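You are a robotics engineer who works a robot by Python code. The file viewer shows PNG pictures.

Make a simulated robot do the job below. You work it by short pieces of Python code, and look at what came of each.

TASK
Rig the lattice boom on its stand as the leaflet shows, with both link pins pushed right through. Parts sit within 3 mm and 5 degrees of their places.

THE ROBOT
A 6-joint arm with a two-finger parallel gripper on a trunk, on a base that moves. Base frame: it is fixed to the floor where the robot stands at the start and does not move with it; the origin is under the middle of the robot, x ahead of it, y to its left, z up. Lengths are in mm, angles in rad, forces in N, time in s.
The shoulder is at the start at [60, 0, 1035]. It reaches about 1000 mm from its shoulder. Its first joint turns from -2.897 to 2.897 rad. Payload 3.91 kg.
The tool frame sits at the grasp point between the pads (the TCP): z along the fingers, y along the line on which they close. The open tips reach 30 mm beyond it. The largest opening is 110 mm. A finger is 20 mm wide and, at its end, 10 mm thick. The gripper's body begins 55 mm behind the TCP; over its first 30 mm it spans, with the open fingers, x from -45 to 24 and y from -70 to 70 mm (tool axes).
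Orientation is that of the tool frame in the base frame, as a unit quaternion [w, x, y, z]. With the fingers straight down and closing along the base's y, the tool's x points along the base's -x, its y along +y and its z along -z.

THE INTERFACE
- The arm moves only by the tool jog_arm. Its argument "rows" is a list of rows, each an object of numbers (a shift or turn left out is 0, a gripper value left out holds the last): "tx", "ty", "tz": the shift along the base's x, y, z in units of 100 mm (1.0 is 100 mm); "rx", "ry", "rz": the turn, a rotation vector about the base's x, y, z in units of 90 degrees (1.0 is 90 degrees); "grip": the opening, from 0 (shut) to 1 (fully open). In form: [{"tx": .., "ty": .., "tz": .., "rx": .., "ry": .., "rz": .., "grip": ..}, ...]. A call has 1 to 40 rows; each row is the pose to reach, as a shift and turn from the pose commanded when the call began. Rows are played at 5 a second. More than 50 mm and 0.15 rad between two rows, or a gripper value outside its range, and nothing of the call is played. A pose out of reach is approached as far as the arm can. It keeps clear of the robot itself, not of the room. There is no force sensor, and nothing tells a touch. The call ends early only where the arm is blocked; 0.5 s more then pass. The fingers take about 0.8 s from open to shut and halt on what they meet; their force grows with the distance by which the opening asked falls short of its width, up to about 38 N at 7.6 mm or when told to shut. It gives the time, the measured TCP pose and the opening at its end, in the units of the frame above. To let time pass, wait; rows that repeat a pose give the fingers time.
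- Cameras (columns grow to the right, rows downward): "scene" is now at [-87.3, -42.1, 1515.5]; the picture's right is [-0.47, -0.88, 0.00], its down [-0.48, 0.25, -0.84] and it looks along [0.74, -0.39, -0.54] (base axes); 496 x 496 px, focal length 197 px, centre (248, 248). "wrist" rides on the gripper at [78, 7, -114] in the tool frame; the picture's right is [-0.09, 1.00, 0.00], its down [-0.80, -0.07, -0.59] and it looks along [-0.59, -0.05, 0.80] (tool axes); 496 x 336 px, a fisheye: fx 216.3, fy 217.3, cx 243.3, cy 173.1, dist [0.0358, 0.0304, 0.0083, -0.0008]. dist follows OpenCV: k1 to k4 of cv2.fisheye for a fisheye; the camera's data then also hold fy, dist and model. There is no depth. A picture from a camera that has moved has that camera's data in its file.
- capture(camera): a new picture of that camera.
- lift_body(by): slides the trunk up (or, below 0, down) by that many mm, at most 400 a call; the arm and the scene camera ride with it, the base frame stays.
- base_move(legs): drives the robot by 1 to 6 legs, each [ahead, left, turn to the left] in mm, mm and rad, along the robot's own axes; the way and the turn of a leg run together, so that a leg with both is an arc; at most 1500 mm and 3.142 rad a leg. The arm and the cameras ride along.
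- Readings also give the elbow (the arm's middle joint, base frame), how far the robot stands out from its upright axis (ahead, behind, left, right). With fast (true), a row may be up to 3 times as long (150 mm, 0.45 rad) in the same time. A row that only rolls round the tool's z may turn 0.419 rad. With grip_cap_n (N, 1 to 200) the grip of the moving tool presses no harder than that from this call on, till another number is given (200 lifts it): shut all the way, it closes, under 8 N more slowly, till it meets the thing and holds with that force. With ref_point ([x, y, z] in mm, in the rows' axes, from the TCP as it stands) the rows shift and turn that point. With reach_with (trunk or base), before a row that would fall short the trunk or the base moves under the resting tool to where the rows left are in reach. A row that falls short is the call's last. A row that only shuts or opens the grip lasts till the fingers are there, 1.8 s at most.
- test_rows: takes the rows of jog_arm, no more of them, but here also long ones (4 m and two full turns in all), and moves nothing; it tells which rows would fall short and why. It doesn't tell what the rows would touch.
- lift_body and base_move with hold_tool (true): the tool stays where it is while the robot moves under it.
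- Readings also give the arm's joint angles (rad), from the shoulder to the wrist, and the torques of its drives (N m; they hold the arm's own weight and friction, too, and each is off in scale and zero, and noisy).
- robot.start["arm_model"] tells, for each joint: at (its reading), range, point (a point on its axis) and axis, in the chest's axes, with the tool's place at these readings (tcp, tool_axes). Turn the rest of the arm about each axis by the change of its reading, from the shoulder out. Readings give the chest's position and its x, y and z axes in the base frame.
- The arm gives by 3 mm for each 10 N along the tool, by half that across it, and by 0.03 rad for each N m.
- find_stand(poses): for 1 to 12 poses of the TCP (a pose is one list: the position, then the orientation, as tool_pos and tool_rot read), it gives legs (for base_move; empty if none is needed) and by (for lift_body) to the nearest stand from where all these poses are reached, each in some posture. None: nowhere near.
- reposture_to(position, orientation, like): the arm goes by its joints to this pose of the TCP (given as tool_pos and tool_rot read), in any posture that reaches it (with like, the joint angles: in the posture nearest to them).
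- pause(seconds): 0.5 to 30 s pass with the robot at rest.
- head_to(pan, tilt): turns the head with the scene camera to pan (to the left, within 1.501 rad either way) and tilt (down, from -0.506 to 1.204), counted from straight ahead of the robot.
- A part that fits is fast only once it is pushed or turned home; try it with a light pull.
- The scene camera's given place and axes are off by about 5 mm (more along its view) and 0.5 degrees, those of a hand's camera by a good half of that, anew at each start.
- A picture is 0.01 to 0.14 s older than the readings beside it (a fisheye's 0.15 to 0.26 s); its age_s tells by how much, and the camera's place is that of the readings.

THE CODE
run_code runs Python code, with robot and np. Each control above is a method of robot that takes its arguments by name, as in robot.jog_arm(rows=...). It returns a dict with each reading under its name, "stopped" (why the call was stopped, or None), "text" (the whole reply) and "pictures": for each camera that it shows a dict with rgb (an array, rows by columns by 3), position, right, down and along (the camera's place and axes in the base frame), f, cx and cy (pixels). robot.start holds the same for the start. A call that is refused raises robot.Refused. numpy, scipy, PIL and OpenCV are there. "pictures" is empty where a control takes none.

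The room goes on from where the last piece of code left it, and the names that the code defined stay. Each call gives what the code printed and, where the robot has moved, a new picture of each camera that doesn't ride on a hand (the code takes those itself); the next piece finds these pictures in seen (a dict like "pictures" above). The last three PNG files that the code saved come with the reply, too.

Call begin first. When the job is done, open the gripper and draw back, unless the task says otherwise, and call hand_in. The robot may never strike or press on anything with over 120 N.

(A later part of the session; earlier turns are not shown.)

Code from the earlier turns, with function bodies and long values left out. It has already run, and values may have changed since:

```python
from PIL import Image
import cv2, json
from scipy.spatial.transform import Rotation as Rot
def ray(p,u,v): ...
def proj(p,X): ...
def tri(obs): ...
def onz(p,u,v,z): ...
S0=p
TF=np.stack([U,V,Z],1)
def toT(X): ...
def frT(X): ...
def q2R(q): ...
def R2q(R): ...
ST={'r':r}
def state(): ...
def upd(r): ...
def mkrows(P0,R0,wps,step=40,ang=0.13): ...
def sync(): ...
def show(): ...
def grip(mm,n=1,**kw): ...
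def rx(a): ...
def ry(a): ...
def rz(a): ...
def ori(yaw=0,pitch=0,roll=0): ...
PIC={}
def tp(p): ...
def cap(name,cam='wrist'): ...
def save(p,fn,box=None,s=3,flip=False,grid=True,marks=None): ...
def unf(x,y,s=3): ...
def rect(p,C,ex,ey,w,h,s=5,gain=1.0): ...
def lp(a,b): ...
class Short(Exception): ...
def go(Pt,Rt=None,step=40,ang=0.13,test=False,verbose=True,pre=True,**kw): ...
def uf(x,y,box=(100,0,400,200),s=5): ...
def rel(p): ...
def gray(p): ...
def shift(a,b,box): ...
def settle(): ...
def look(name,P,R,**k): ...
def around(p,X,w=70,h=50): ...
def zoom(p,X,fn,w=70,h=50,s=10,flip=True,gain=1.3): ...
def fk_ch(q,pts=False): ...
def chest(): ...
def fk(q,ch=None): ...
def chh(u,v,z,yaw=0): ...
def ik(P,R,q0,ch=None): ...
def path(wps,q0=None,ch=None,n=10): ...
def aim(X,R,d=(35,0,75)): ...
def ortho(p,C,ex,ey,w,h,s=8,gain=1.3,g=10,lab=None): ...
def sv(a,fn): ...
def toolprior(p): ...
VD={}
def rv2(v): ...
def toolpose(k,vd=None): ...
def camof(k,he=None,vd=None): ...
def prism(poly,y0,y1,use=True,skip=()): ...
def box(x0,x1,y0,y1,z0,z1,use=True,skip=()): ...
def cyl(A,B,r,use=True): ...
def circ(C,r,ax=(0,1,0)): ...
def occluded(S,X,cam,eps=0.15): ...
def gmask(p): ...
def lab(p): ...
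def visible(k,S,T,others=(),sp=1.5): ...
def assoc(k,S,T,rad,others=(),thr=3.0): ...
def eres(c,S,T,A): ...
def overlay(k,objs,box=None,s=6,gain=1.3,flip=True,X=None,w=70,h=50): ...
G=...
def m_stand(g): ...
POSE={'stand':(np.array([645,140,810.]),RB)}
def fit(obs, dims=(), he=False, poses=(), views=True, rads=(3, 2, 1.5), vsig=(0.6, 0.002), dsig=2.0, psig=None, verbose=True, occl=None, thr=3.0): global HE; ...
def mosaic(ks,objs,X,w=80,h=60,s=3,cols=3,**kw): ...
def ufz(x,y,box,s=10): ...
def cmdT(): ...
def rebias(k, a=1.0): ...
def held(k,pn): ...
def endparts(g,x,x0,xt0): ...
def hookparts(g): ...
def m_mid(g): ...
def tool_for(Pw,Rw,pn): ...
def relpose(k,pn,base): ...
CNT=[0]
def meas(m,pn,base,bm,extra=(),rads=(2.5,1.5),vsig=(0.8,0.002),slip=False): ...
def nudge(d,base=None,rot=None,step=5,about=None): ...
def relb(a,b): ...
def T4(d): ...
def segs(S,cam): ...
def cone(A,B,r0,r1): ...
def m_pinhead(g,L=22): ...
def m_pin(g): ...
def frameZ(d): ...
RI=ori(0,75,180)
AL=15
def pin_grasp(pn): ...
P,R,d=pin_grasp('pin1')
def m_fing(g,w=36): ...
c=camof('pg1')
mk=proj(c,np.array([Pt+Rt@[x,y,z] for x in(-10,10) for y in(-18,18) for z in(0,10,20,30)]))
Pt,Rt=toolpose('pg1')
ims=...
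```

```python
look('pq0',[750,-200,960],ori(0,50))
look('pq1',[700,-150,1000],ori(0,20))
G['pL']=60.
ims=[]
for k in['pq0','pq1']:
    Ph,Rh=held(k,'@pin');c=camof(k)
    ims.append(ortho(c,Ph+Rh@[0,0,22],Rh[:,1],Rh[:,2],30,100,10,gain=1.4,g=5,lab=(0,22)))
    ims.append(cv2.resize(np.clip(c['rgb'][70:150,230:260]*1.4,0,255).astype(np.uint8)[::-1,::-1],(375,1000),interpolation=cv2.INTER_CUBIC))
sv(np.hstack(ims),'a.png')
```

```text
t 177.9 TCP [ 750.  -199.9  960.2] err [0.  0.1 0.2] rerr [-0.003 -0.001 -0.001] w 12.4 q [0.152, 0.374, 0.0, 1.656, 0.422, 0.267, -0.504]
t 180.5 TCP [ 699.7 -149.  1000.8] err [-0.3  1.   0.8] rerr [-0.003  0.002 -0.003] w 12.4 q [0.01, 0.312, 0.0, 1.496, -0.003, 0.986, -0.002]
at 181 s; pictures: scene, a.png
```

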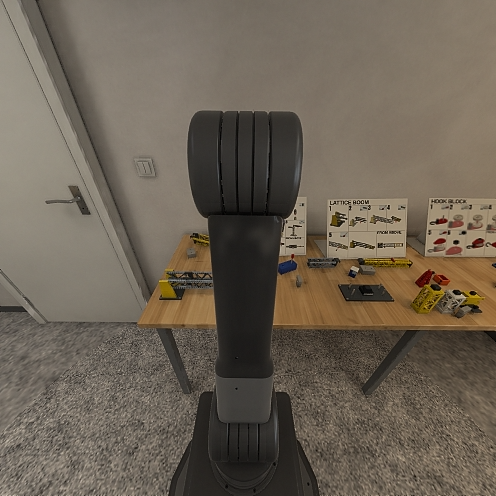

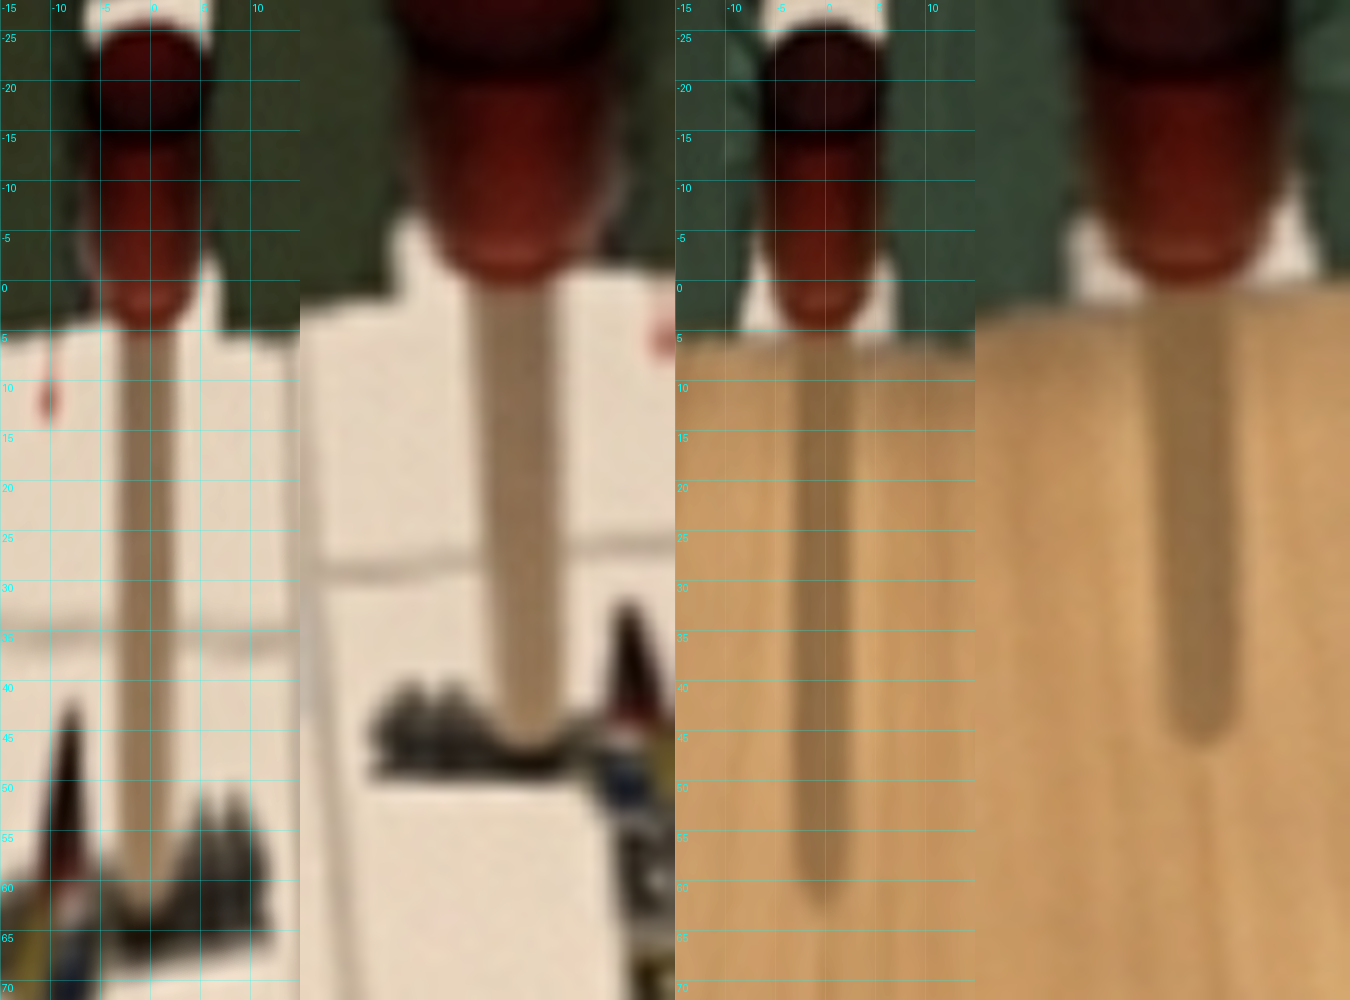

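```python
G.update(pL=60.,ptl=2.,ptr=1.9,pR2=6.5)
fit([(k,'pin','@pin') for k in['pq0','pq1','pg4']],dims=['pr','ptr','ptl'],poses=['@pin'],views=False,rads=(2,1.5,1.5),psig={'@pin':[.4,.5,.4,.02,.008,1e-4]},dsig=.5,thr=2)
print(POSE['@pin'],POSE['@pin'][0]+60*POSE['@pin'][1][:,2])
sv(np.hstack([overlay(k,[(m_pin(G),held(k,'@pin'))],box=(225,70,265,160),s=10) for k in['pq0','pq1']]),'a.png')
go([680,-60,1000],ori(0,15))
r=upd(robot.base_move(legs=[[-130,0,0]]));sync();show();print(chest()[0])
def pin_target(base,x,gap,dx=0,dz=0):
    # tool pose with the pin's tip 'gap' short of the near eye's outer face
    Pb,Rb=POSE[base];Rw=np.stack([Rb[:,2],np.cross(Rb[:,1],Rb[:,2]),Rb[:,1]],1)
    Pw=Pb+Rb@[x+dx,-G['yo']-gap-G['pL'],dz];return tool_for(Pw,Rw,'@pin')
P,R=pin_target('stand',0,25);print(P,R)
path([([570,100,1000],ori(0,25,-90)),([520,140,980],ori(0,50,-170)),(P+[0,0,60],R),(P,R),(P+[85,0,0],R)])
```

```text
n 328 med|e| 0.19 inl 0.90
{'pr': 2.82, 'ptr': 1.85, 'ptl': 2.0}
@pin [ 3.49 -0.13 34.69] [ 0.37 14.79  0.01] sd [0.28 0.11 0.31] [0.21 0.35 0.01]
(array([ 3.486, -0.134, 34.689]), array([[ 0.967,  0.001,  0.255],
       [ 0.001,  1.   , -0.006],
       [-0.255,  0.006,  0.967]])) [18.803 -0.513 92.7  ]
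t 182.1 TCP [ 680.2  -59.1 1000.6] err [0.2 0.9 0.6] rerr [-0.004 -0.     0.004] w 12.4 q [-0.204, 0.293, 0.0, 1.518, -0.065, 1.073, 0.229]
t 183.6 TCP [ 551.6  -60.7 1000.4] err [0. 0. 0.] rerr [0. 0. 0.] w 12.4 q [-0.202, 0.293, 0.0, 1.518, -0.063, 1.072, 0.227]
[ 17.525 -83.421 902.7  ]
[503.006 139.446 817.869] [[ 0.254 -0.     0.967]
 [ 0.001 -1.    -0.001]
 [ 0.967  0.001 -0.254]]
[ 570.  100. 1000.] [-0.56  0.37  0.    1.5  -0.29  0.92 -0.87] True min|q6| 0.92 maxstep 0.12
[520. 140. 980.] [-0.7   0.29  0.    1.96 -1.31  0.54 -1.19] True min|q6| 0.54 maxstep 0.13
[503.006 139.446 877.869] [-0.61  0.64  0.    2.2  -2.45  1.08 -0.2 ] True min|q6| 0.53 maxstep 0.19
[503.006 139.446 817.869] [-0.6   0.83  0.    2.19 -2.51  1.22 -0.07] True min|q6| 1.09 maxstep 0.02
[588.006 139.446 817.869] [-0.47  0.86  0.    1.99 -2.61  1.06 -0.15] True min|q6| 1.06 maxstep 0.02
at 184 s; pictures: scene, a.png
```

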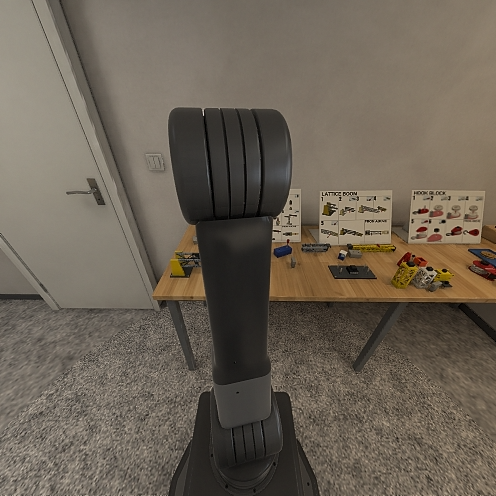

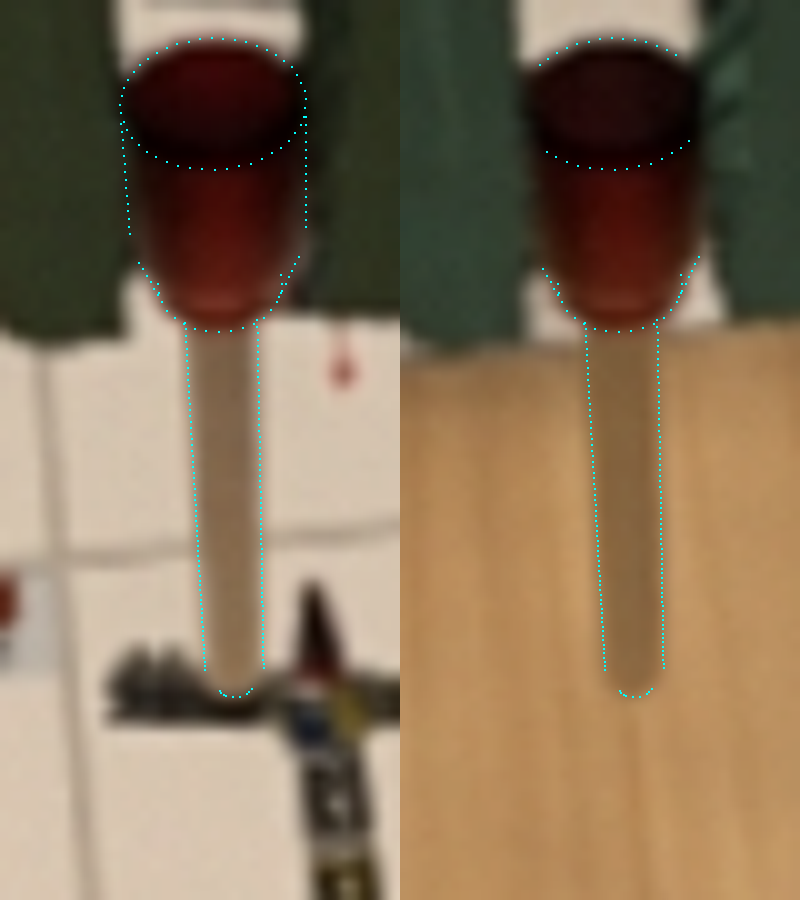

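```python
go([570,100,1000],ori(0,25,-90))
go([520,140,980],ori(0,50,-170),ang=0.08)
p=look('i0',P+[0,0,50],R,step=20,ang=0.07)
objs=lambda k:[(m_pin(G),held(k,'@pin')),(m_stand(G),POSE['stand']),(m_mid(G),POSE['midA'])]
fit([('i0','stand','stand'),('i0','mid','midA')],rads=(3,2,1.5),occl=[('i0','pin','@pin')]);print(VD['i0'])
sv(overlay('i0',objs('i0'),box=(120,30,380,200),s=5,flip=False),'a.png')
upd(robot.head_to(pan=0.5,tilt=0.9))
```

```text
t 187.4 TCP [ 568.2  100.6 1001.2] err [-1.8  0.6  1.2] rerr [ 0.003 -0.001 -0.   ] w 12.4 q [-0.557, 0.358, 0.0, 1.513, -0.284, 0.911, -0.874]
t 191.7 TCP [519.1 142.  980.5] err [-0.9  2.   0.5] rerr [-0.001  0.003  0.001] w 12.4 q [-0.707, 0.286, 0.0, 1.965, -1.302, 0.545, -1.199]
t 193.6 TCP [502.4 140.  867.9] err [-0.6  0.6  0. ] rerr [-0.003  0.004  0.004] w 12.4 q [-0.606, 0.668, 0.0, 2.21, -2.471, 1.1, -0.171]
n 1548 med|e| 0.25 inl 0.83
[-0.063  0.052  0.291 -0.     0.     0.001]
at 195 s; pictures: scene, a.png
```

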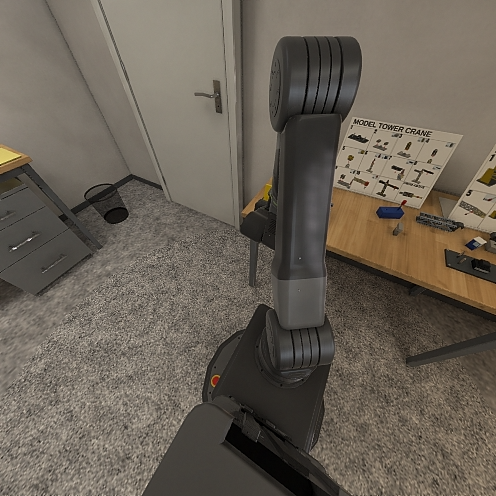

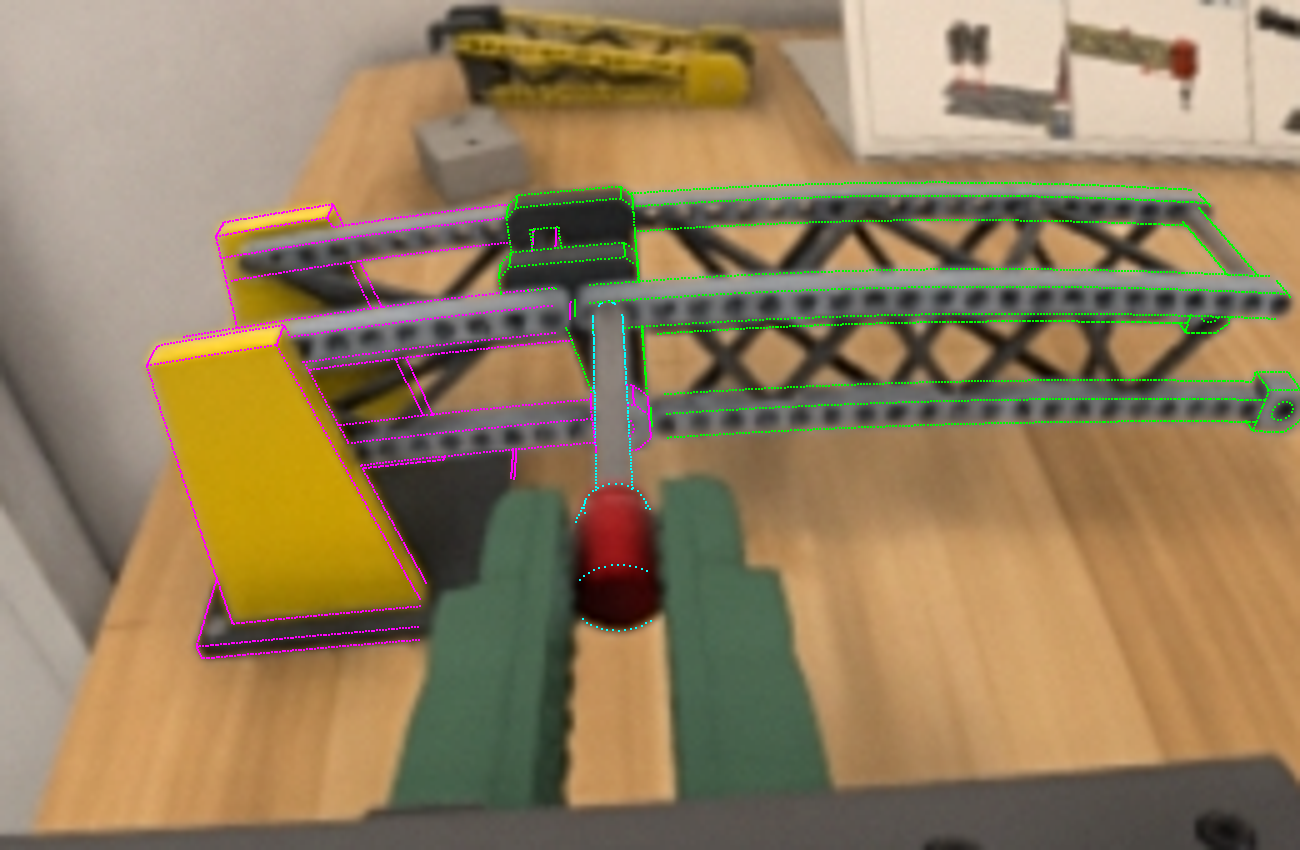

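```python
def pmeas(base,x,others,slip=True,rads=(2.5,1.5)):
    CNT[0]+=1;k='v%d'%CNT[0];settle();cap(k)
    obs=[(k,a,b) for a,b in others]
    fit(obs,rads=rads,vsig=(0.8,0.002),verbose=False,occl=[(k,'pin','@pin')])
    pn='@pin'
    if slip:
        POSE['@tmp']=POSE[pn];fit([(k,'pin','@tmp')],poses=['@tmp'],views=False,rads=(2,1.5),verbose=False,psig={'@tmp':[.5,.5,1.5,.02,.02,1e-4]},occl=obs,thr=2)
        print('  slip',(POSE[pn][1].T@(POSE['@tmp'][0]-POSE[pn][0])).round(2),Rot.from_matrix(POSE[pn][1].T@POSE['@tmp'][1]).as_rotvec(degrees=True).round(2))
    Ph,Rh=held(k,pn);Pb,Rb=POSE[base];tip=Rb.T@(Ph+G['pL']*Rh[:,2]-Pb)-[x,-G['yo'],0];d=Rb.T@Rh[:,2]
    print(k,'tip(x,depth,z)',tip.round(2),'dir deg',np.degrees(d[[0,2]]).round(2),'vd',VD[k][:3].round(2),'tq',ST['r']['joint torques']);return k,tip,d
OT=[('stand','stand'),('mid','midA')]
go(P,R,step=15);k,tip,d=pmeas('stand',0,OT)
nudge([-tip[0],-6-tip[1],-tip[2]],'stand',step=8);k,tip,d=pmeas('stand',0,OT)
def pshow(k,base,x,fn='a.png'):
    X=POSE[base][0]+POSE[base][1]@[x,-28,0];c=camof(k);b=around(c,X,24,28)
    raw=np.array(Image.fromarray(np.clip(c['rgb']*1.3,0,255).astype(np.uint8)).crop(b).resize((48*15,56*15),Image.BICUBIC))
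    sv(np.hstack([raw,overlay(k,objs(k),box=b,s=15,flip=False)]),fn)
pshow(k,'stand',0)
```

```text
t 196.6 TCP [501.5 140.3 817.3] err [-1.5  0.9 -0.6] rerr [-0.004  0.003 -0.001] w 12.4 q [-0.602, 0.829, 0.0, 2.201, -2.513, 1.218, -0.072]
  slip [0.02 0.08 0.18] [-0.23 -0.03  0.  ]
v9 tip(x,depth,z) [ -0.28 -27.36  -0.61] dir deg [-0.09 -0.23] vd [-0.89  0.08 -0.7 ] tq [-0.18, -16.52, -1.0, -1.31, 0.21, 1.6, -0.2]
  slip [0.01 0.13 0.16] [ 0.04 -0.14 -0.  ]
v10 tip(x,depth,z) [ 0.53 -5.71  0.28] dir deg [-0.16 -0.25] vd [-0.12  0.35  0.71] tq [0.06, -16.92, -0.94, -1.47, 0.19, 1.64, -0.11]
at 199 s; pictures: scene, a.png
```

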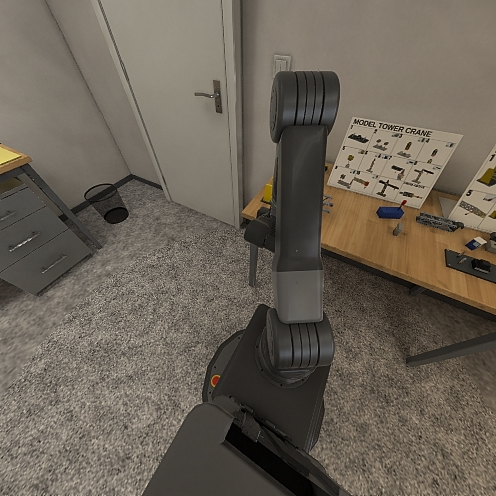

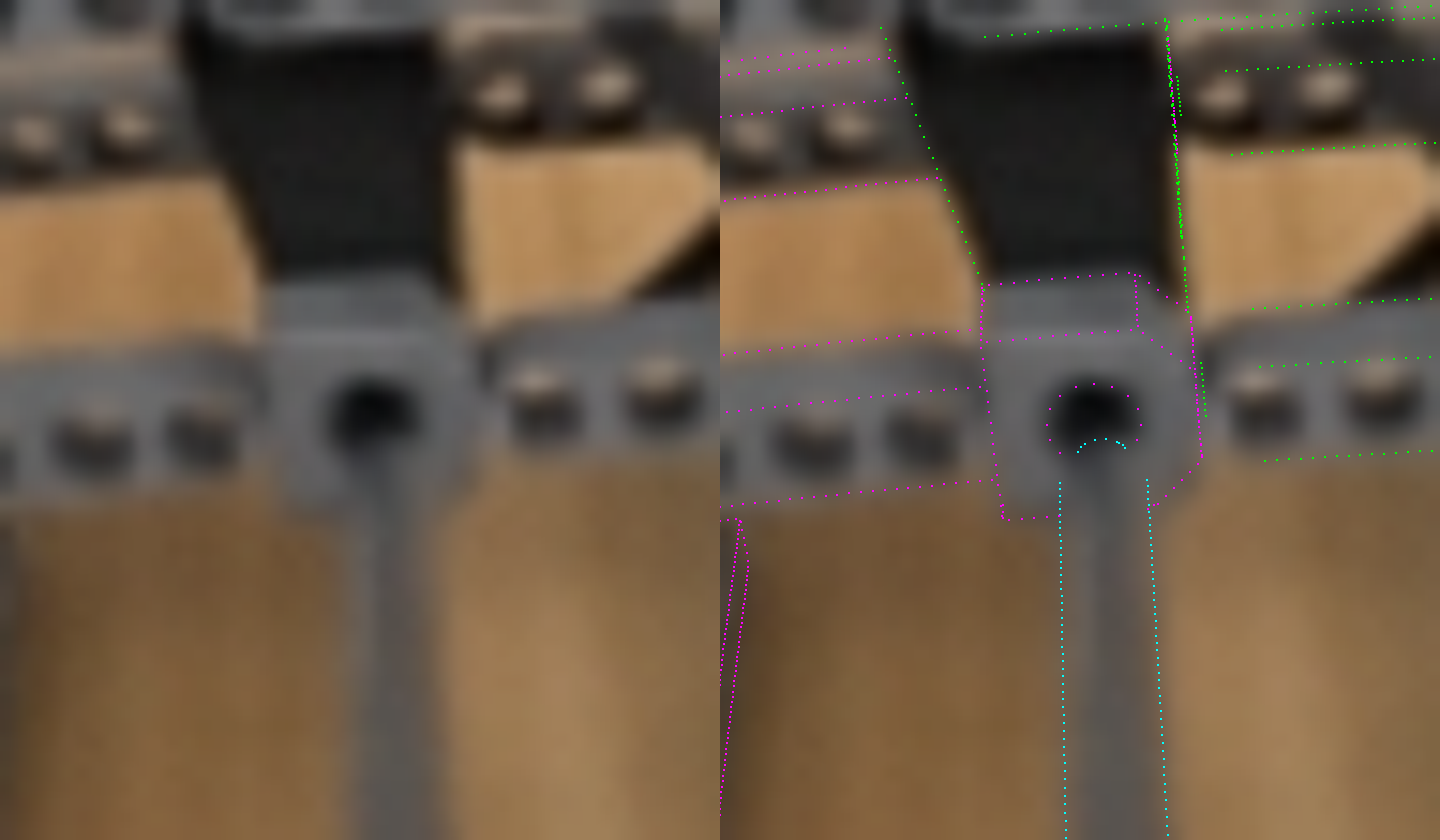

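```python
nudge([-0.7*tip[0],-2.5-tip[1],-0.7*tip[2]],'stand');k,tip,d=pmeas('stand',0,OT)
if np.hypot(tip[0],tip[2])>0.45:
    nudge([-0.6*tip[0],1,-0.6*tip[2]],'stand');k,tip,d=pmeas('stand',0,OT)
for i in range(2):
    y0=tip[1];nudge([-0.4*tip[0],3,-0.4*tip[2]],'stand',step=2);k,tip,d=pmeas('stand',0,OT)
    if tip[1]-y0<1.7: print('blocked?');break
pshow(k,'stand',0)
```

```text
slip [0.02 0.13 0.15] [ 0.09 -0.17 -0.  ]
v11 tip(x,depth,z) [-0.31 -2.73 -0.51] dir deg [-0.2  -0.26] vd [-0.34  0.64  0.18] tq [-0.11, -16.83, -1.15, -1.8, 0.16, 1.67, -0.13]
  slip [0.   0.12 0.12] [ 0.07 -0.31 -0.  ]
v12 tip(x,depth,z) [-0.16 -1.54 -0.25] dir deg [-0.17 -0.29] vd [-0.58 -0.5  -0.13] tq [0.03, -16.79, -0.75, -1.91, 0.17, 1.7, -0.11]
  slip [0.03 0.13 0.18] [ 0.06  0.02 -0.  ]
v13 tip(x,depth,z) [-0.11  1.29  0.11] dir deg [-0.2  -0.24] vd [ 0.51  0.86 -0.3 ] tq [-0.18, -16.8, -0.9, -1.67, 0.24, 1.68, -0.11]
  slip [0.01 0.12 0.17] [ 0.04 -0.01 -0.  ]
v14 tip(x,depth,z) [ 0.04  4.72 -0.07] dir deg [-0.23 -0.38] vd [-0.16 -0.08  0.1 ] tq [0.1, -16.72, -0.48, -1.56, 0.42, 1.93, -0.11]
at 203 s; pictures: scene, a.png
```

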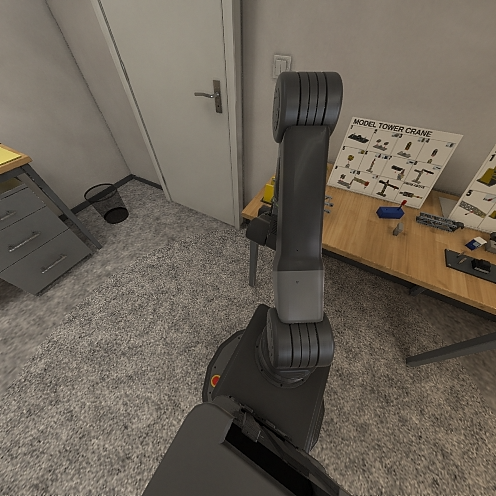

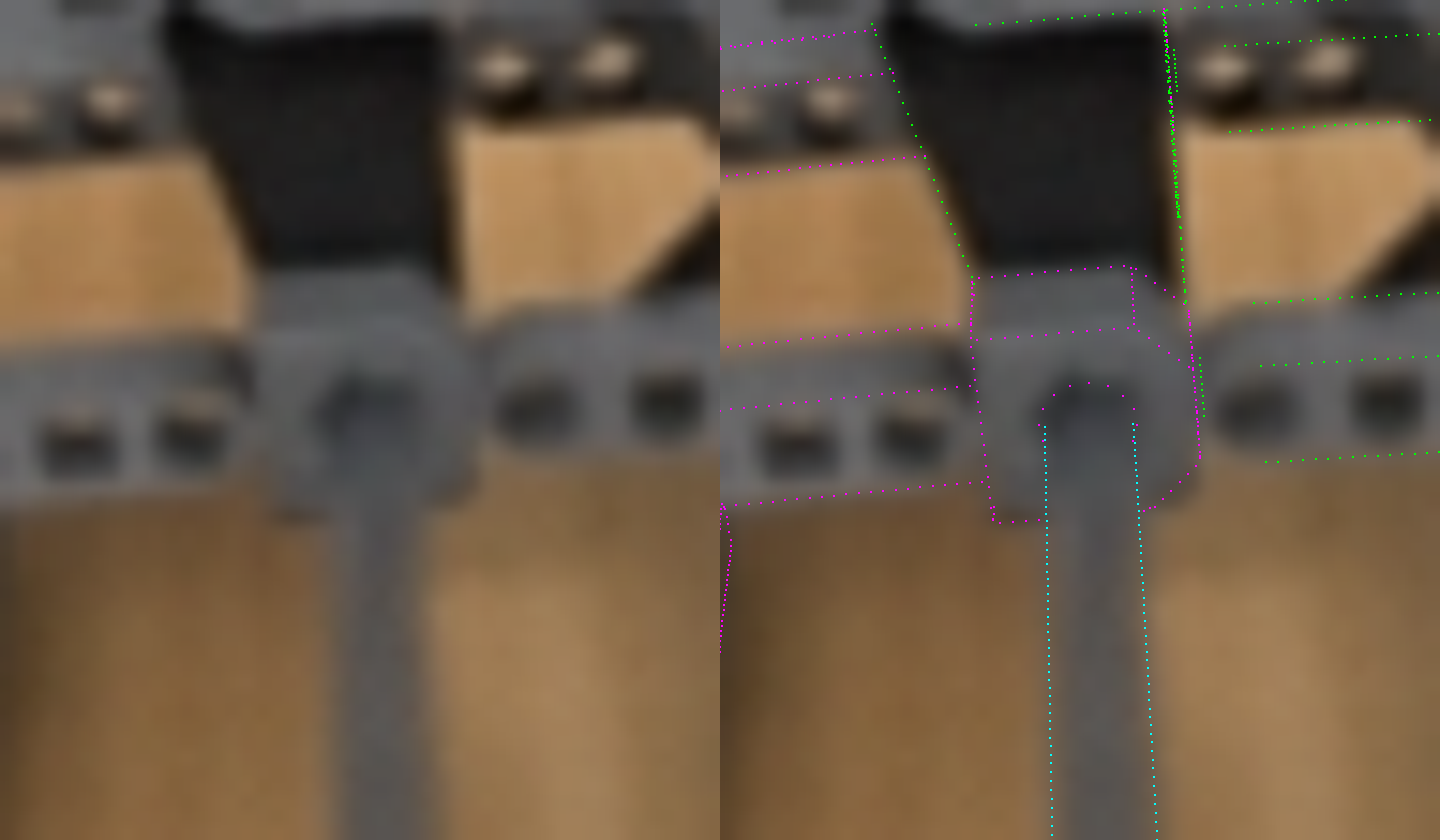

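```python
def feed(base,x,upto,others,step=4,gain=0.3):
    global k,tip,d
    while tip[1]<upto-0.8:
        y0=tip[1];s=min(step,upto-y0)
        nudge([-gain*tip[0],s,-gain*tip[2]],base,step=2);k,tip,d=pmeas(base,x,others)
        sl=(POSE['@pin'][1].T@(POSE['@tmp'][0]-POSE['@pin'][0]))[2]
        if tip[1]-y0<0.55*s or sl<-0.9: print('blocked?');break
feed('stand',0,33,OT)
pshow(k,'stand',0)
```

```text
slip [0.01 0.12 0.18] [-0.   -0.03  0.  ]
v15 tip(x,depth,z) [-0.06  8.72 -0.07] dir deg [-0.21 -0.42] vd [-0.6   0.25  0.5 ] tq [0.48, -17.16, -0.74, -1.95, 0.34, 1.92, -0.13]
  slip [0.01 0.09 0.17] [-0.03 -0.02  0.  ]
v16 tip(x,depth,z) [-0.22 12.89 -0.04] dir deg [-0.14 -0.36] vd [-1.43  0.34 -0.15] tq [0.23, -17.55, -0.57, -2.4, 0.34, 1.85, -0.15]
  slip [0.01 0.11 0.16] [-0.01 -0.03 -0.  ]
v17 tip(x,depth,z) [-0.26 16.44 -0.02] dir deg [-0.14 -0.37] vd [ 0.03  0.36 -0.25] tq [0.07, -17.34, -0.48, -2.14, 0.33, 1.77, -0.17]
  slip [0.01 0.08 0.17] [-0.02 -0.04  0.  ]
v18 tip(x,depth,z) [-0.33 20.71  0.08] dir deg [-0.08 -0.3 ] vd [-0.69  0.37 -0.49] tq [-0.15, -17.34, -0.96, -2.35, 0.23, 1.73, -0.13]
  slip [-0.01  0.09  0.14] [ 0.   -0.05  0.  ]
v19 tip(x,depth,z) [-0.44 25.12  0.2 ] dir deg [-0.05 -0.27] vd [-0.37  1.1   0.28] tq [-0.36, -16.98, -0.77, -2.36, 0.14, 1.85, -0.15]
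  slip [0.   0.07 0.18] [ 0.06 -0.05 -0.  ]
v20 tip(x,depth,z) [ 0.04 29.29  0.03] dir deg [-0.1 -0.2] vd [-0.34  0.41 -0.54] tq [-0.09, -17.46, -0.94, -2.7, 0.28, 1.67, -0.18]
  slip [-0.    0.1   0.14] [ 0.07 -0.04 -0.  ]
v21 tip(x,depth,z) [-0.08 32.62  0.09] dir deg [-0.09 -0.21] vd [-0.07  0.25  0.07] tq [0.03, -17.69, -0.81, -2.37, 0.19, 1.69, -0.11]
at 213 s; pictures: scene, a.png
```

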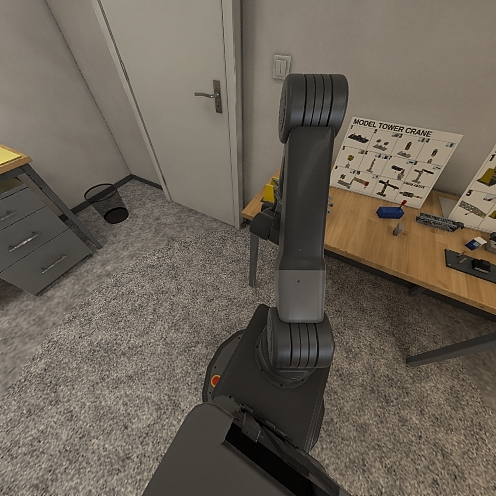

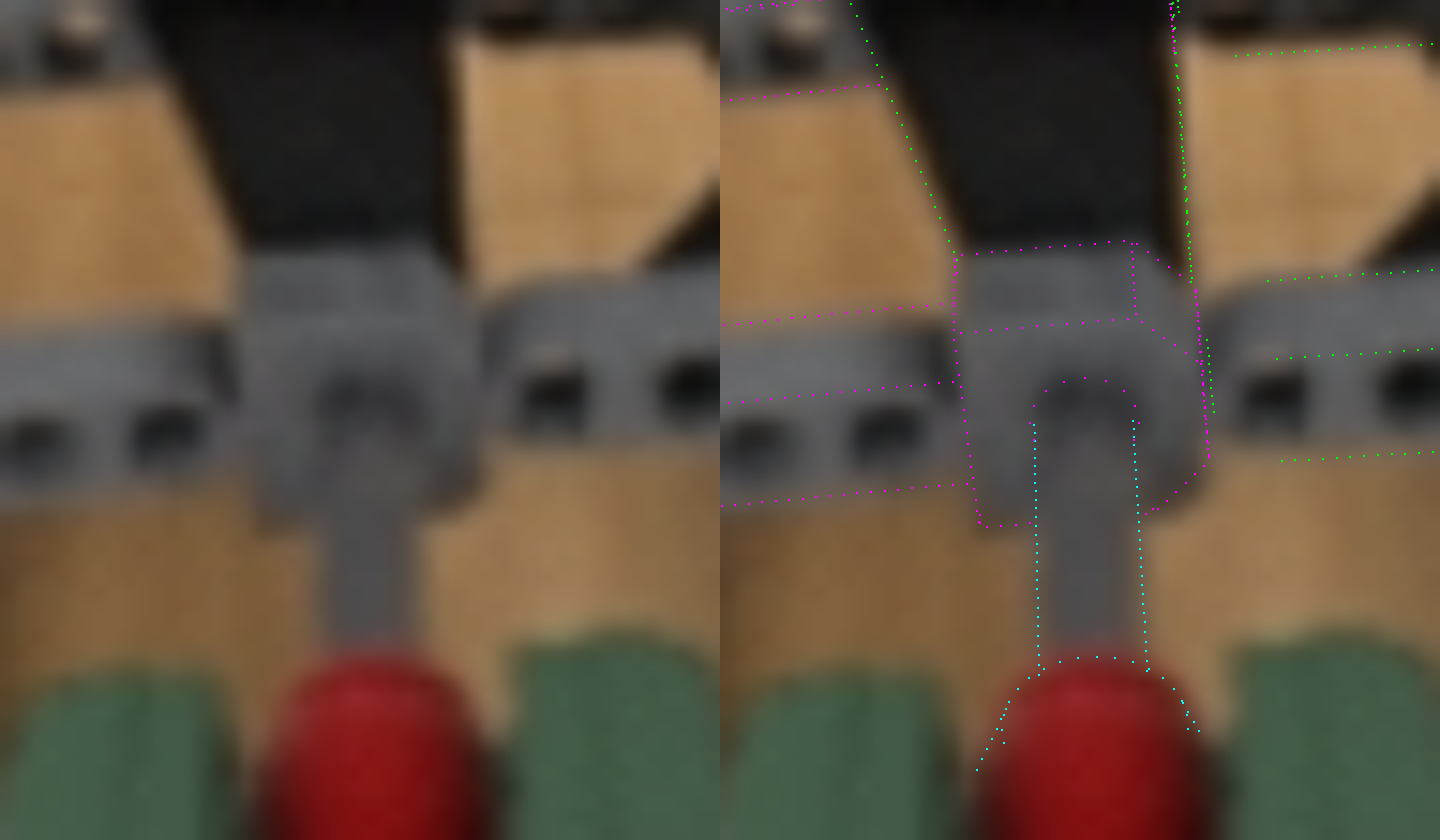

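```python
feed('stand',0,59,OT)
pshow(k,'stand',0);show()
```

```text
slip [-0.01  0.1   0.14] [-0.01 -0.05 -0.  ]
v22 tip(x,depth,z) [ 0.08 36.96  0.12] dir deg [-0.15 -0.29] vd [-0.35 -0.32 -0.22] tq [0.65, -18.18, -0.55, -2.58, 0.34, 1.77, -0.11]
  slip [0.01 0.08 0.16] [ 0.   -0.05 -0.  ]
v23 tip(x,depth,z) [ 0.09 41.   -0.  ] dir deg [-0.14 -0.25] vd [-0.58  0.48 -0.56] tq [0.46, -18.16, -0.53, -2.4, 0.29, 1.67, -0.19]
  slip [0.01 0.06 0.17] [ 0.01 -0.05 -0.  ]
v24 tip(x,depth,z) [-0.04 44.33 -0.15] dir deg [-0.2  -0.31] vd [-0.49  0.1  -0.1 ] tq [0.27, -18.51, -0.78, -2.96, 0.45, 1.76, -0.09]
  slip [-0.02  0.09  0.11] [ 0.09 -0.06 -0.  ]
v25 tip(x,depth,z) [-0.05 48.57 -0.19] dir deg [-0.22 -0.39] vd [-0.74  0.5  -0.52] tq [0.66, -18.16, -0.72, -2.56, 0.47, 1.79, -0.17]
  slip [-0.01  0.03  0.12] [ 0.06 -0.08 -0.  ]
v26 tip(x,depth,z) [-0.03 52.61 -0.16] dir deg [-0.24 -0.37] vd [-0.34  0.14 -0.27] tq [0.86, -18.03, -0.53, -3.03, 0.58, 1.78, -0.13]
  slip [ 0.01 -0.01  0.12] [-0.01 -0.04 -0.  ]
v27 tip(x,depth,z) [-0.   56.69 -0.13] dir deg [-0.17 -0.33] vd [-0.25  0.88  0.56] tq [0.58, -18.02, -0.74, -2.94, 0.4, 1.73, -0.13]
  slip [-0.01  0.    0.08] [-0.   -0.03  0.  ]
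v28 tip(x,depth,z) [-0.02 58.68 -0.02] dir deg [-0.3  -0.31] vd [ 0.19  0.37 -0.03] tq [1.34, -18.61, -0.59, -2.99, 0.62, 1.7, -0.15]
t 222.6 TCP [586.9 140.1 818.1] err [-1.7  0.7 -0.7] rerr [-0.002  0.006  0.005] w 12.4 q [-0.463, 0.853, 0.0, 1.997, -2.62, 1.052, -0.15]
at 223 s; pictures: scene, a.png
```

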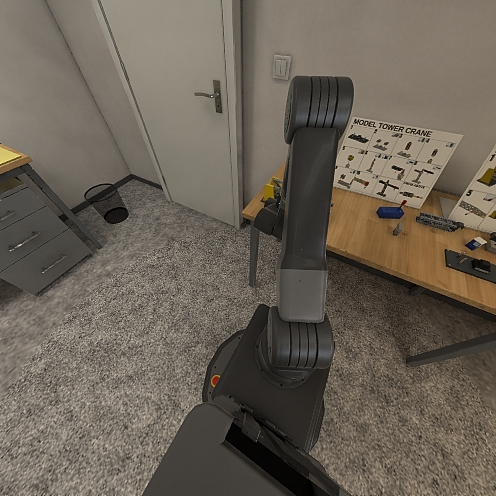

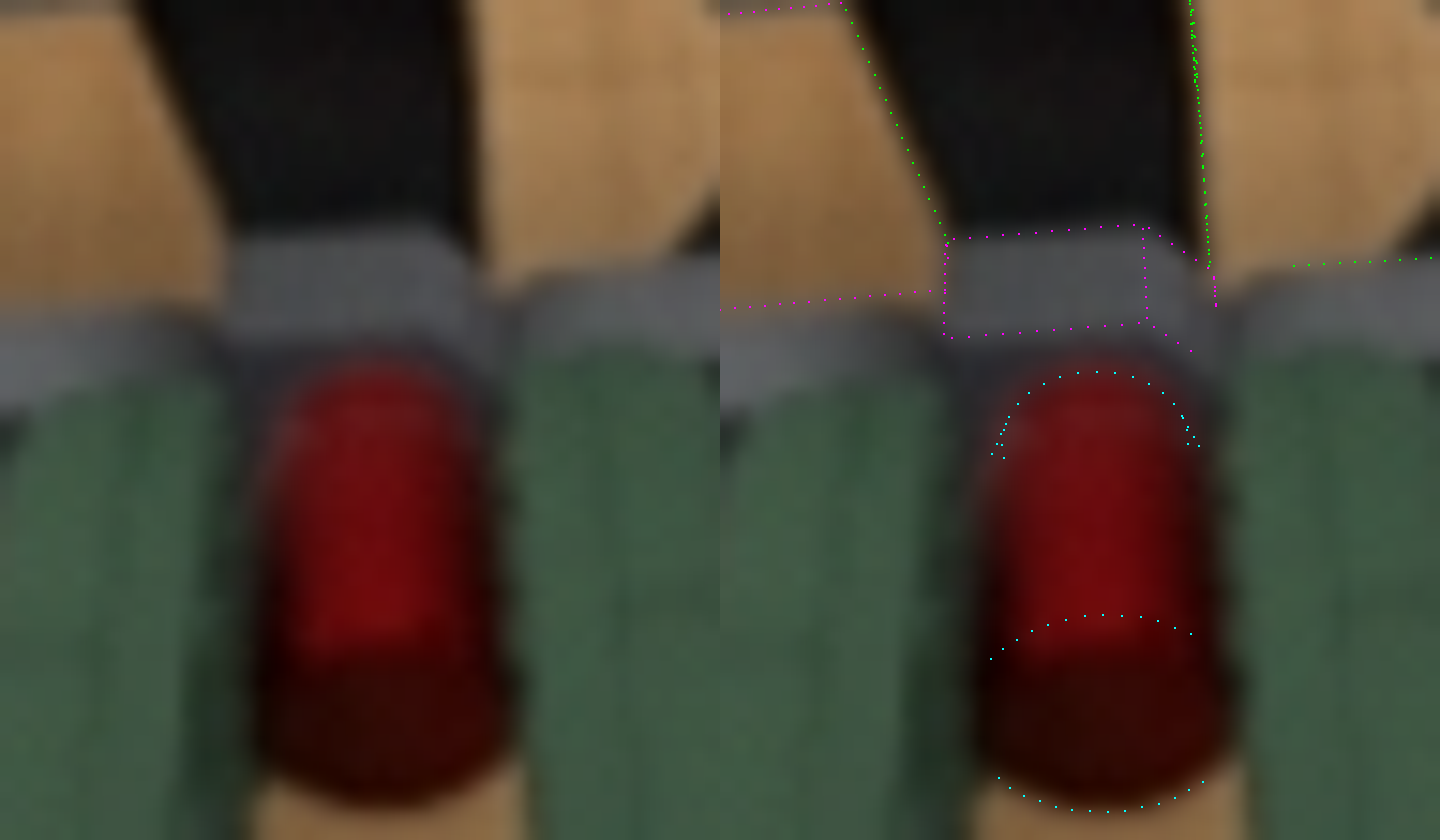

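```python
for i in range(3):
    nudge([0,1.5,0],'stand',step=2);k,tip,d=pmeas('stand',0,OT)
show()
```

```text
slip [-0.01  0.11  0.1 ] [ 0.02 -0.05  0.  ]
v29 tip(x,depth,z) [ 0.01 59.46 -0.03] dir deg [-0.23 -0.33] vd [-0.05  1.08 -0.36] tq [0.92, -18.48, -0.56, -3.49, 0.6, 1.88, -0.15]
  slip [0.01 0.1  0.11] [-0.02 -0.03 -0.  ]
v30 tip(x,depth,z) [ 0.06 59.52 -0.13] dir deg [-0.18 -0.41] vd [-0.96  0.03  0.06] tq [1.14, -19.06, -0.61, -5.17, 0.39, 2.09, -0.15]
  slip [-0.    0.09  0.11] [-0.01 -0.05 -0.  ]
v31 tip(x,depth,z) [ 0.01 59.53 -0.17] dir deg [-0.18 -0.46] vd [-1.04  0.18 -0.05] tq [1.94, -19.02, -1.15, -5.95, 0.69, 2.25, -0.14]
t 225.1 TCP [588.4 139.1 819.8] err [-4.7 -0.3  1. ] rerr [-0.003  0.007  0.003] w 12.4 q [-0.463, 0.853, 0.0, 1.993, -2.616, 1.045, -0.155]
at 225 s; pictures: scene
```

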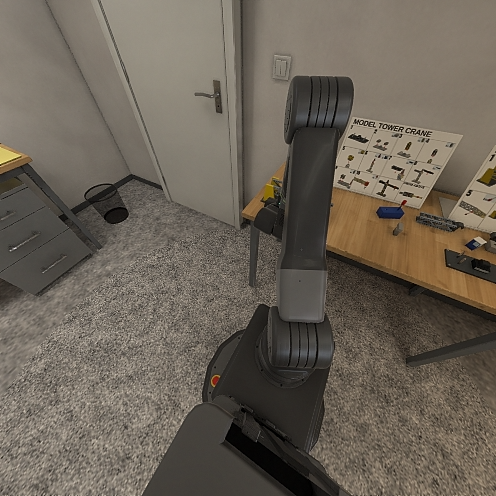

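```python
for i in range(4):
    nudge([0,-1.5,0],'stand',step=2);k,tip,d=pmeas('stand',0,OT)
show()
```

```text
slip [-0.    0.07  0.1 ] [-0.01 -0.07 -0.  ]
v32 tip(x,depth,z) [-0.02 59.48 -0.11] dir deg [-0.29 -0.43] vd [-0.2   0.48 -0.37] tq [1.98, -19.01, -0.74, -5.51, 0.85, 2.25, -0.19]
  slip [-0.01  0.01  0.08] [-0.01 -0.06  0.  ]
v33 tip(x,depth,z) [ 0.02 59.48 -0.06] dir deg [-0.27 -0.4 ] vd [-0.14  0.45 -0.32] tq [1.15, -18.66, -0.84, -4.17, 0.68, 2.01, -0.17]
  slip [-0.    0.06  0.1 ] [-0.02 -0.05  0.  ]
v34 tip(x,depth,z) [ 0.  58.8  0. ] dir deg [-0.22 -0.28] vd [-0.17 -0.04  0.17] tq [0.08, -18.15, -0.32, -2.54, 0.41, 1.72, -0.11]
  slip [0.01 0.02 0.1 ] [-0.01 -0.04  0.  ]
v35 tip(x,depth,z) [-0.02 57.72 -0.02] dir deg [-0.21 -0.28] vd [-0.73 -0.26 -0.2 ] tq [0.3, -18.04, -0.68, -2.58, 0.45, 1.63, -0.1]
t 229.0 TCP [586.6 141.2 818.6] err [-0.5  1.8 -0.2] rerr [-0.002  0.003  0.003] w 12.4 q [-0.464, 0.853, 0.0, 2.0, -2.616, 1.056, -0.15]
at 229 s; pictures: scene
```

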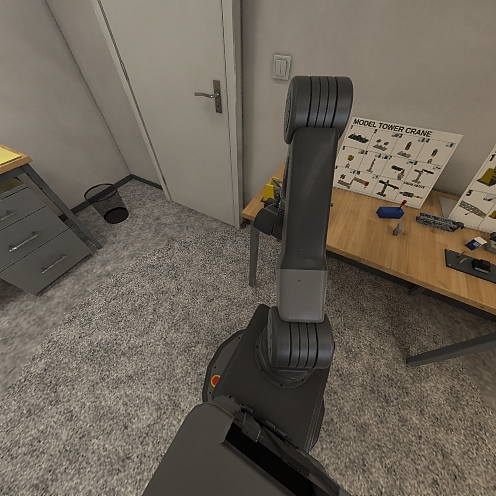

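```python
nudge([0,3.6,0],'stand',step=2);k,tip,d=pmeas('stand',0,OT)
POSE['pinA']=held(k,'@pin')
grip(20);grip(36)
nudge([0,-40,0],'stand',step=10)
P,R=cmdT();look('j0',P+[0,0,30],R)
objs=lambda k:[(m_pin(G),POSE['pinA']),(m_stand(G),POSE['stand']),(m_mid(G),POSE['midA'])]
go([520,140,900],ori(0,70,180))
go([530,140,980],ori(0,50,-170),ang=0.07)
go([600,100,1000],ori(0,25,-90),ang=0.1)
go([660,100,960],ori(0,0))
look('j1',[690,100,905],ori(-25,-12))
fit([(k,m,pn) for k in['j0','j1'] for m,pn in[('stand','stand'),('mid','midA'),('pin','pinA')]],poses=['midA','pinA'],rads=(2,1.5),psig={'pinA':[.2,.2,3,.003,.003,1e-4]})
print(relb('midA','stand'),relb('pinA','stand'))
sv(overlay('j0',objs('j0'),X=[622,140,812],w=60,h=45,s=10,flip=False),'a.png')
zoom(camof('j1'),[650,140,812],'b.png',w=60,h=55,s=9)
```

```text
slip [-0.    0.09  0.1 ] [-0.02 -0.04  0.  ]
v36 tip(x,depth,z) [ 0.02 59.5  -0.02] dir deg [-0.24 -0.36] vd [-0.69 -0.03 -0.78] tq [1.86, -18.7, -0.9, -3.65, 0.68, 1.92, -0.12]
t 230.9 TCP [589.1 140.1 818.9] err [-1.6  0.7  0.1] rerr [ 0.001  0.004 -0.001] w 19.6 q [-0.463, 0.857, 0.0, 1.991, -2.613, 1.054, -0.152]
t 231.7 TCP [588.9 140.6 819.1] err [-1.8  1.2  0.3] rerr [-0.001  0.004 -0.002] w 35.8 q [-0.464, 0.857, 0.0, 1.991, -2.611, 1.052, -0.154]
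t 233.6 TCP [548.4 139.6 848.4] err [-2.3  0.4 -0.4] rerr [-0.001  0.004 -0.002] w 35.8 q [-0.52, 0.75, 0.0, 2.1, -2.55, 1.061, -0.169]
t 234.9 TCP [517.7 140.6 900.9] err [-2.3  0.6  0.9] rerr [-0.002  0.008 -0.   ] w 35.8 q [-0.585, 0.534, 0.0, 2.15, -2.375, 0.855, -0.333]
t 237.3 TCP [530.7 140.2 980.8] err [0.7 0.2 0.8] rerr [-0.003  0.     0.001] w 35.8 q [-0.686, 0.302, 0.0, 1.946, -1.309, 0.529, -1.211]
t 240.8 TCP [600.3 101.5 999.5] err [ 0.3  1.5 -0.5] rerr [-0.001  0.002  0.004] w 35.8 q [-0.524, 0.421, 0.0, 1.424, -0.265, 0.932, -0.922]
t 243.8 TCP [659.7 100.2 959.3] err [-0.3  0.2 -0.7] rerr [ 0.     0.    -0.002] w 35.8 q [-0.403, 0.738, 0.0, 0.939, 0.002, 1.461, 0.412]
t 245.5 TCP [690.8 100.7 904.4] err [ 0.8  0.7 -0.6] rerr [ 0.001 -0.     0.002] w 35.8 q [-0.339, 0.929, 0.0, 0.738, 0.148, 1.621, 0.775]
n 2699 med|e| 0.21 inl 0.86
midA [651.04 140.4  812.41] [ 0.36 -0.31  0.37] sd [0.18 0.18 0.17] [0.16 0.1  0.1 ]
pinA [622.53 139.92 812.8 ] [-69.85  69.06 -68.81] sd [0.19 0.14 0.42] [0.16 0.17 0.01]
(array([-0.14,  0.48, -0.1 ]), array([0.26, 0.4 , 0.01])) (array([  0.17, -28.03,   0.31]), array([-69.37, -69.7 , -69.02]))
b.png (199, 20, 319, 130)
at 246 s; pictures: scene, a.png, b.png
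```

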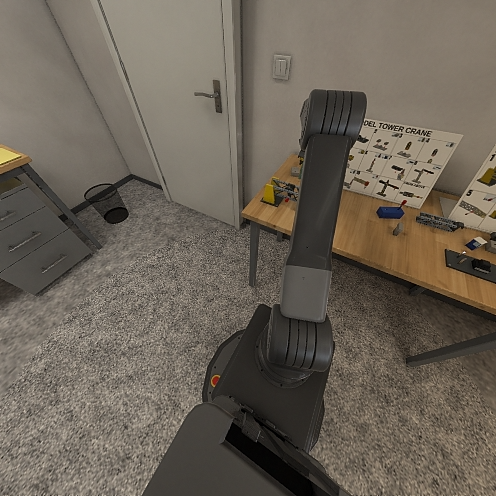

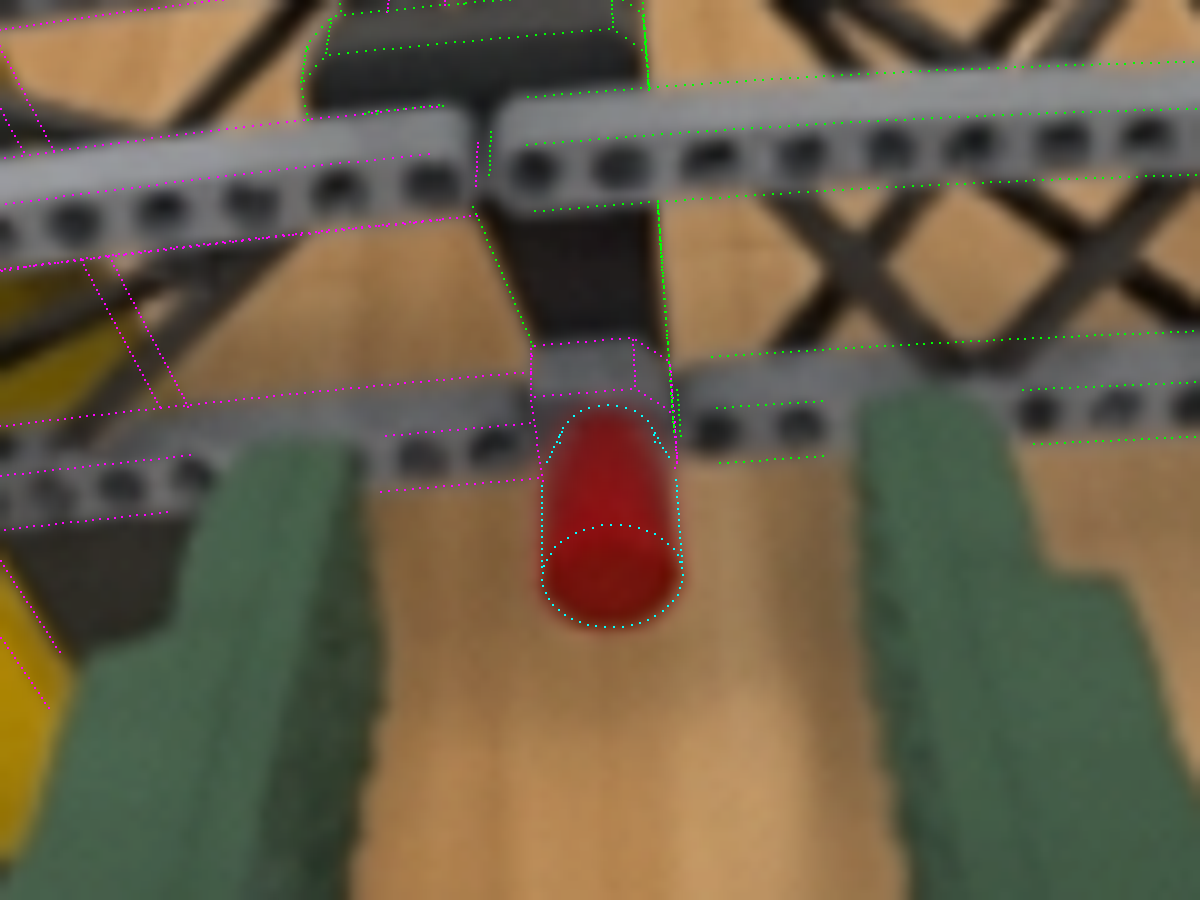

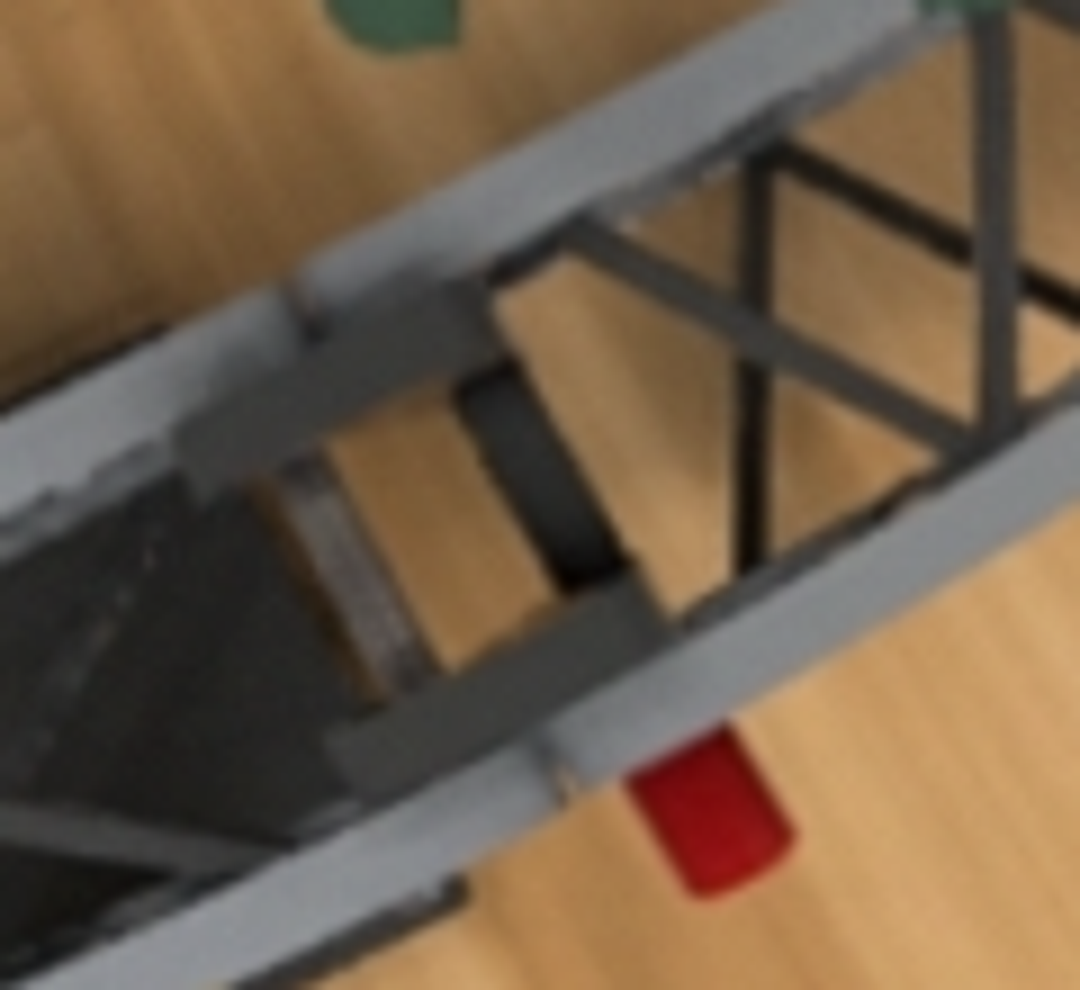

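```python
go([660,100,990],ori(0,10));grip(110)
upd(robot.head_to(pan=0.3,tilt=1.0));sc=cap('sc1','scene');save(sc,'a.png',s=2)
print(onz(S0|{},185,397,0)@TF)
r=upd(robot.lift_body(by=100));sync()
r=upd(robot.base_move(legs=[[170,80,0]],hold_tool=True));sync();show();print(chest()[0])
look('y0',[850,170,940],ori(0,30))
save(PIC['y0'],'b.png',box=(0,0,496,220),s=3,flip=True)
```

```text
t 247.5 TCP [658.8 101.3 989.2] err [-1.2  1.3 -0.8] rerr [ 0.001 -0.007  0.007] w 35.8 q [-0.431, 0.644, 0.0, 1.037, -0.077, 1.297, 0.445]
t 248.4 TCP [658.5 101.3 989.5] err [-1.5  1.3 -0.5] rerr [-0.002 -0.001  0.006] w 109.8 q [-0.431, 0.644, 0.0, 1.035, -0.077, 1.302, 0.447]
[533.563 277.002   0.   ]
t 255.6 TCP [ 658.9  100.  1089.8] err [0. 0. 0.] rerr [0. 0. 0.] w 109.8 q [-0.426, 0.23, 0.0, 1.614, -0.082, 1.134, 0.456]
[ 186.378   -1.953 1003.2  ]
t 257.7 TCP [850.3 172.3 939.6] err [ 0.3  2.3 -0.4] rerr [0.005 0.004 0.007] w 109.8 q [-0.433, 0.742, 0.0, 1.482, -0.459, 0.48, 0.796]
at 258 s; pictures: scene, a.png, b.png
```

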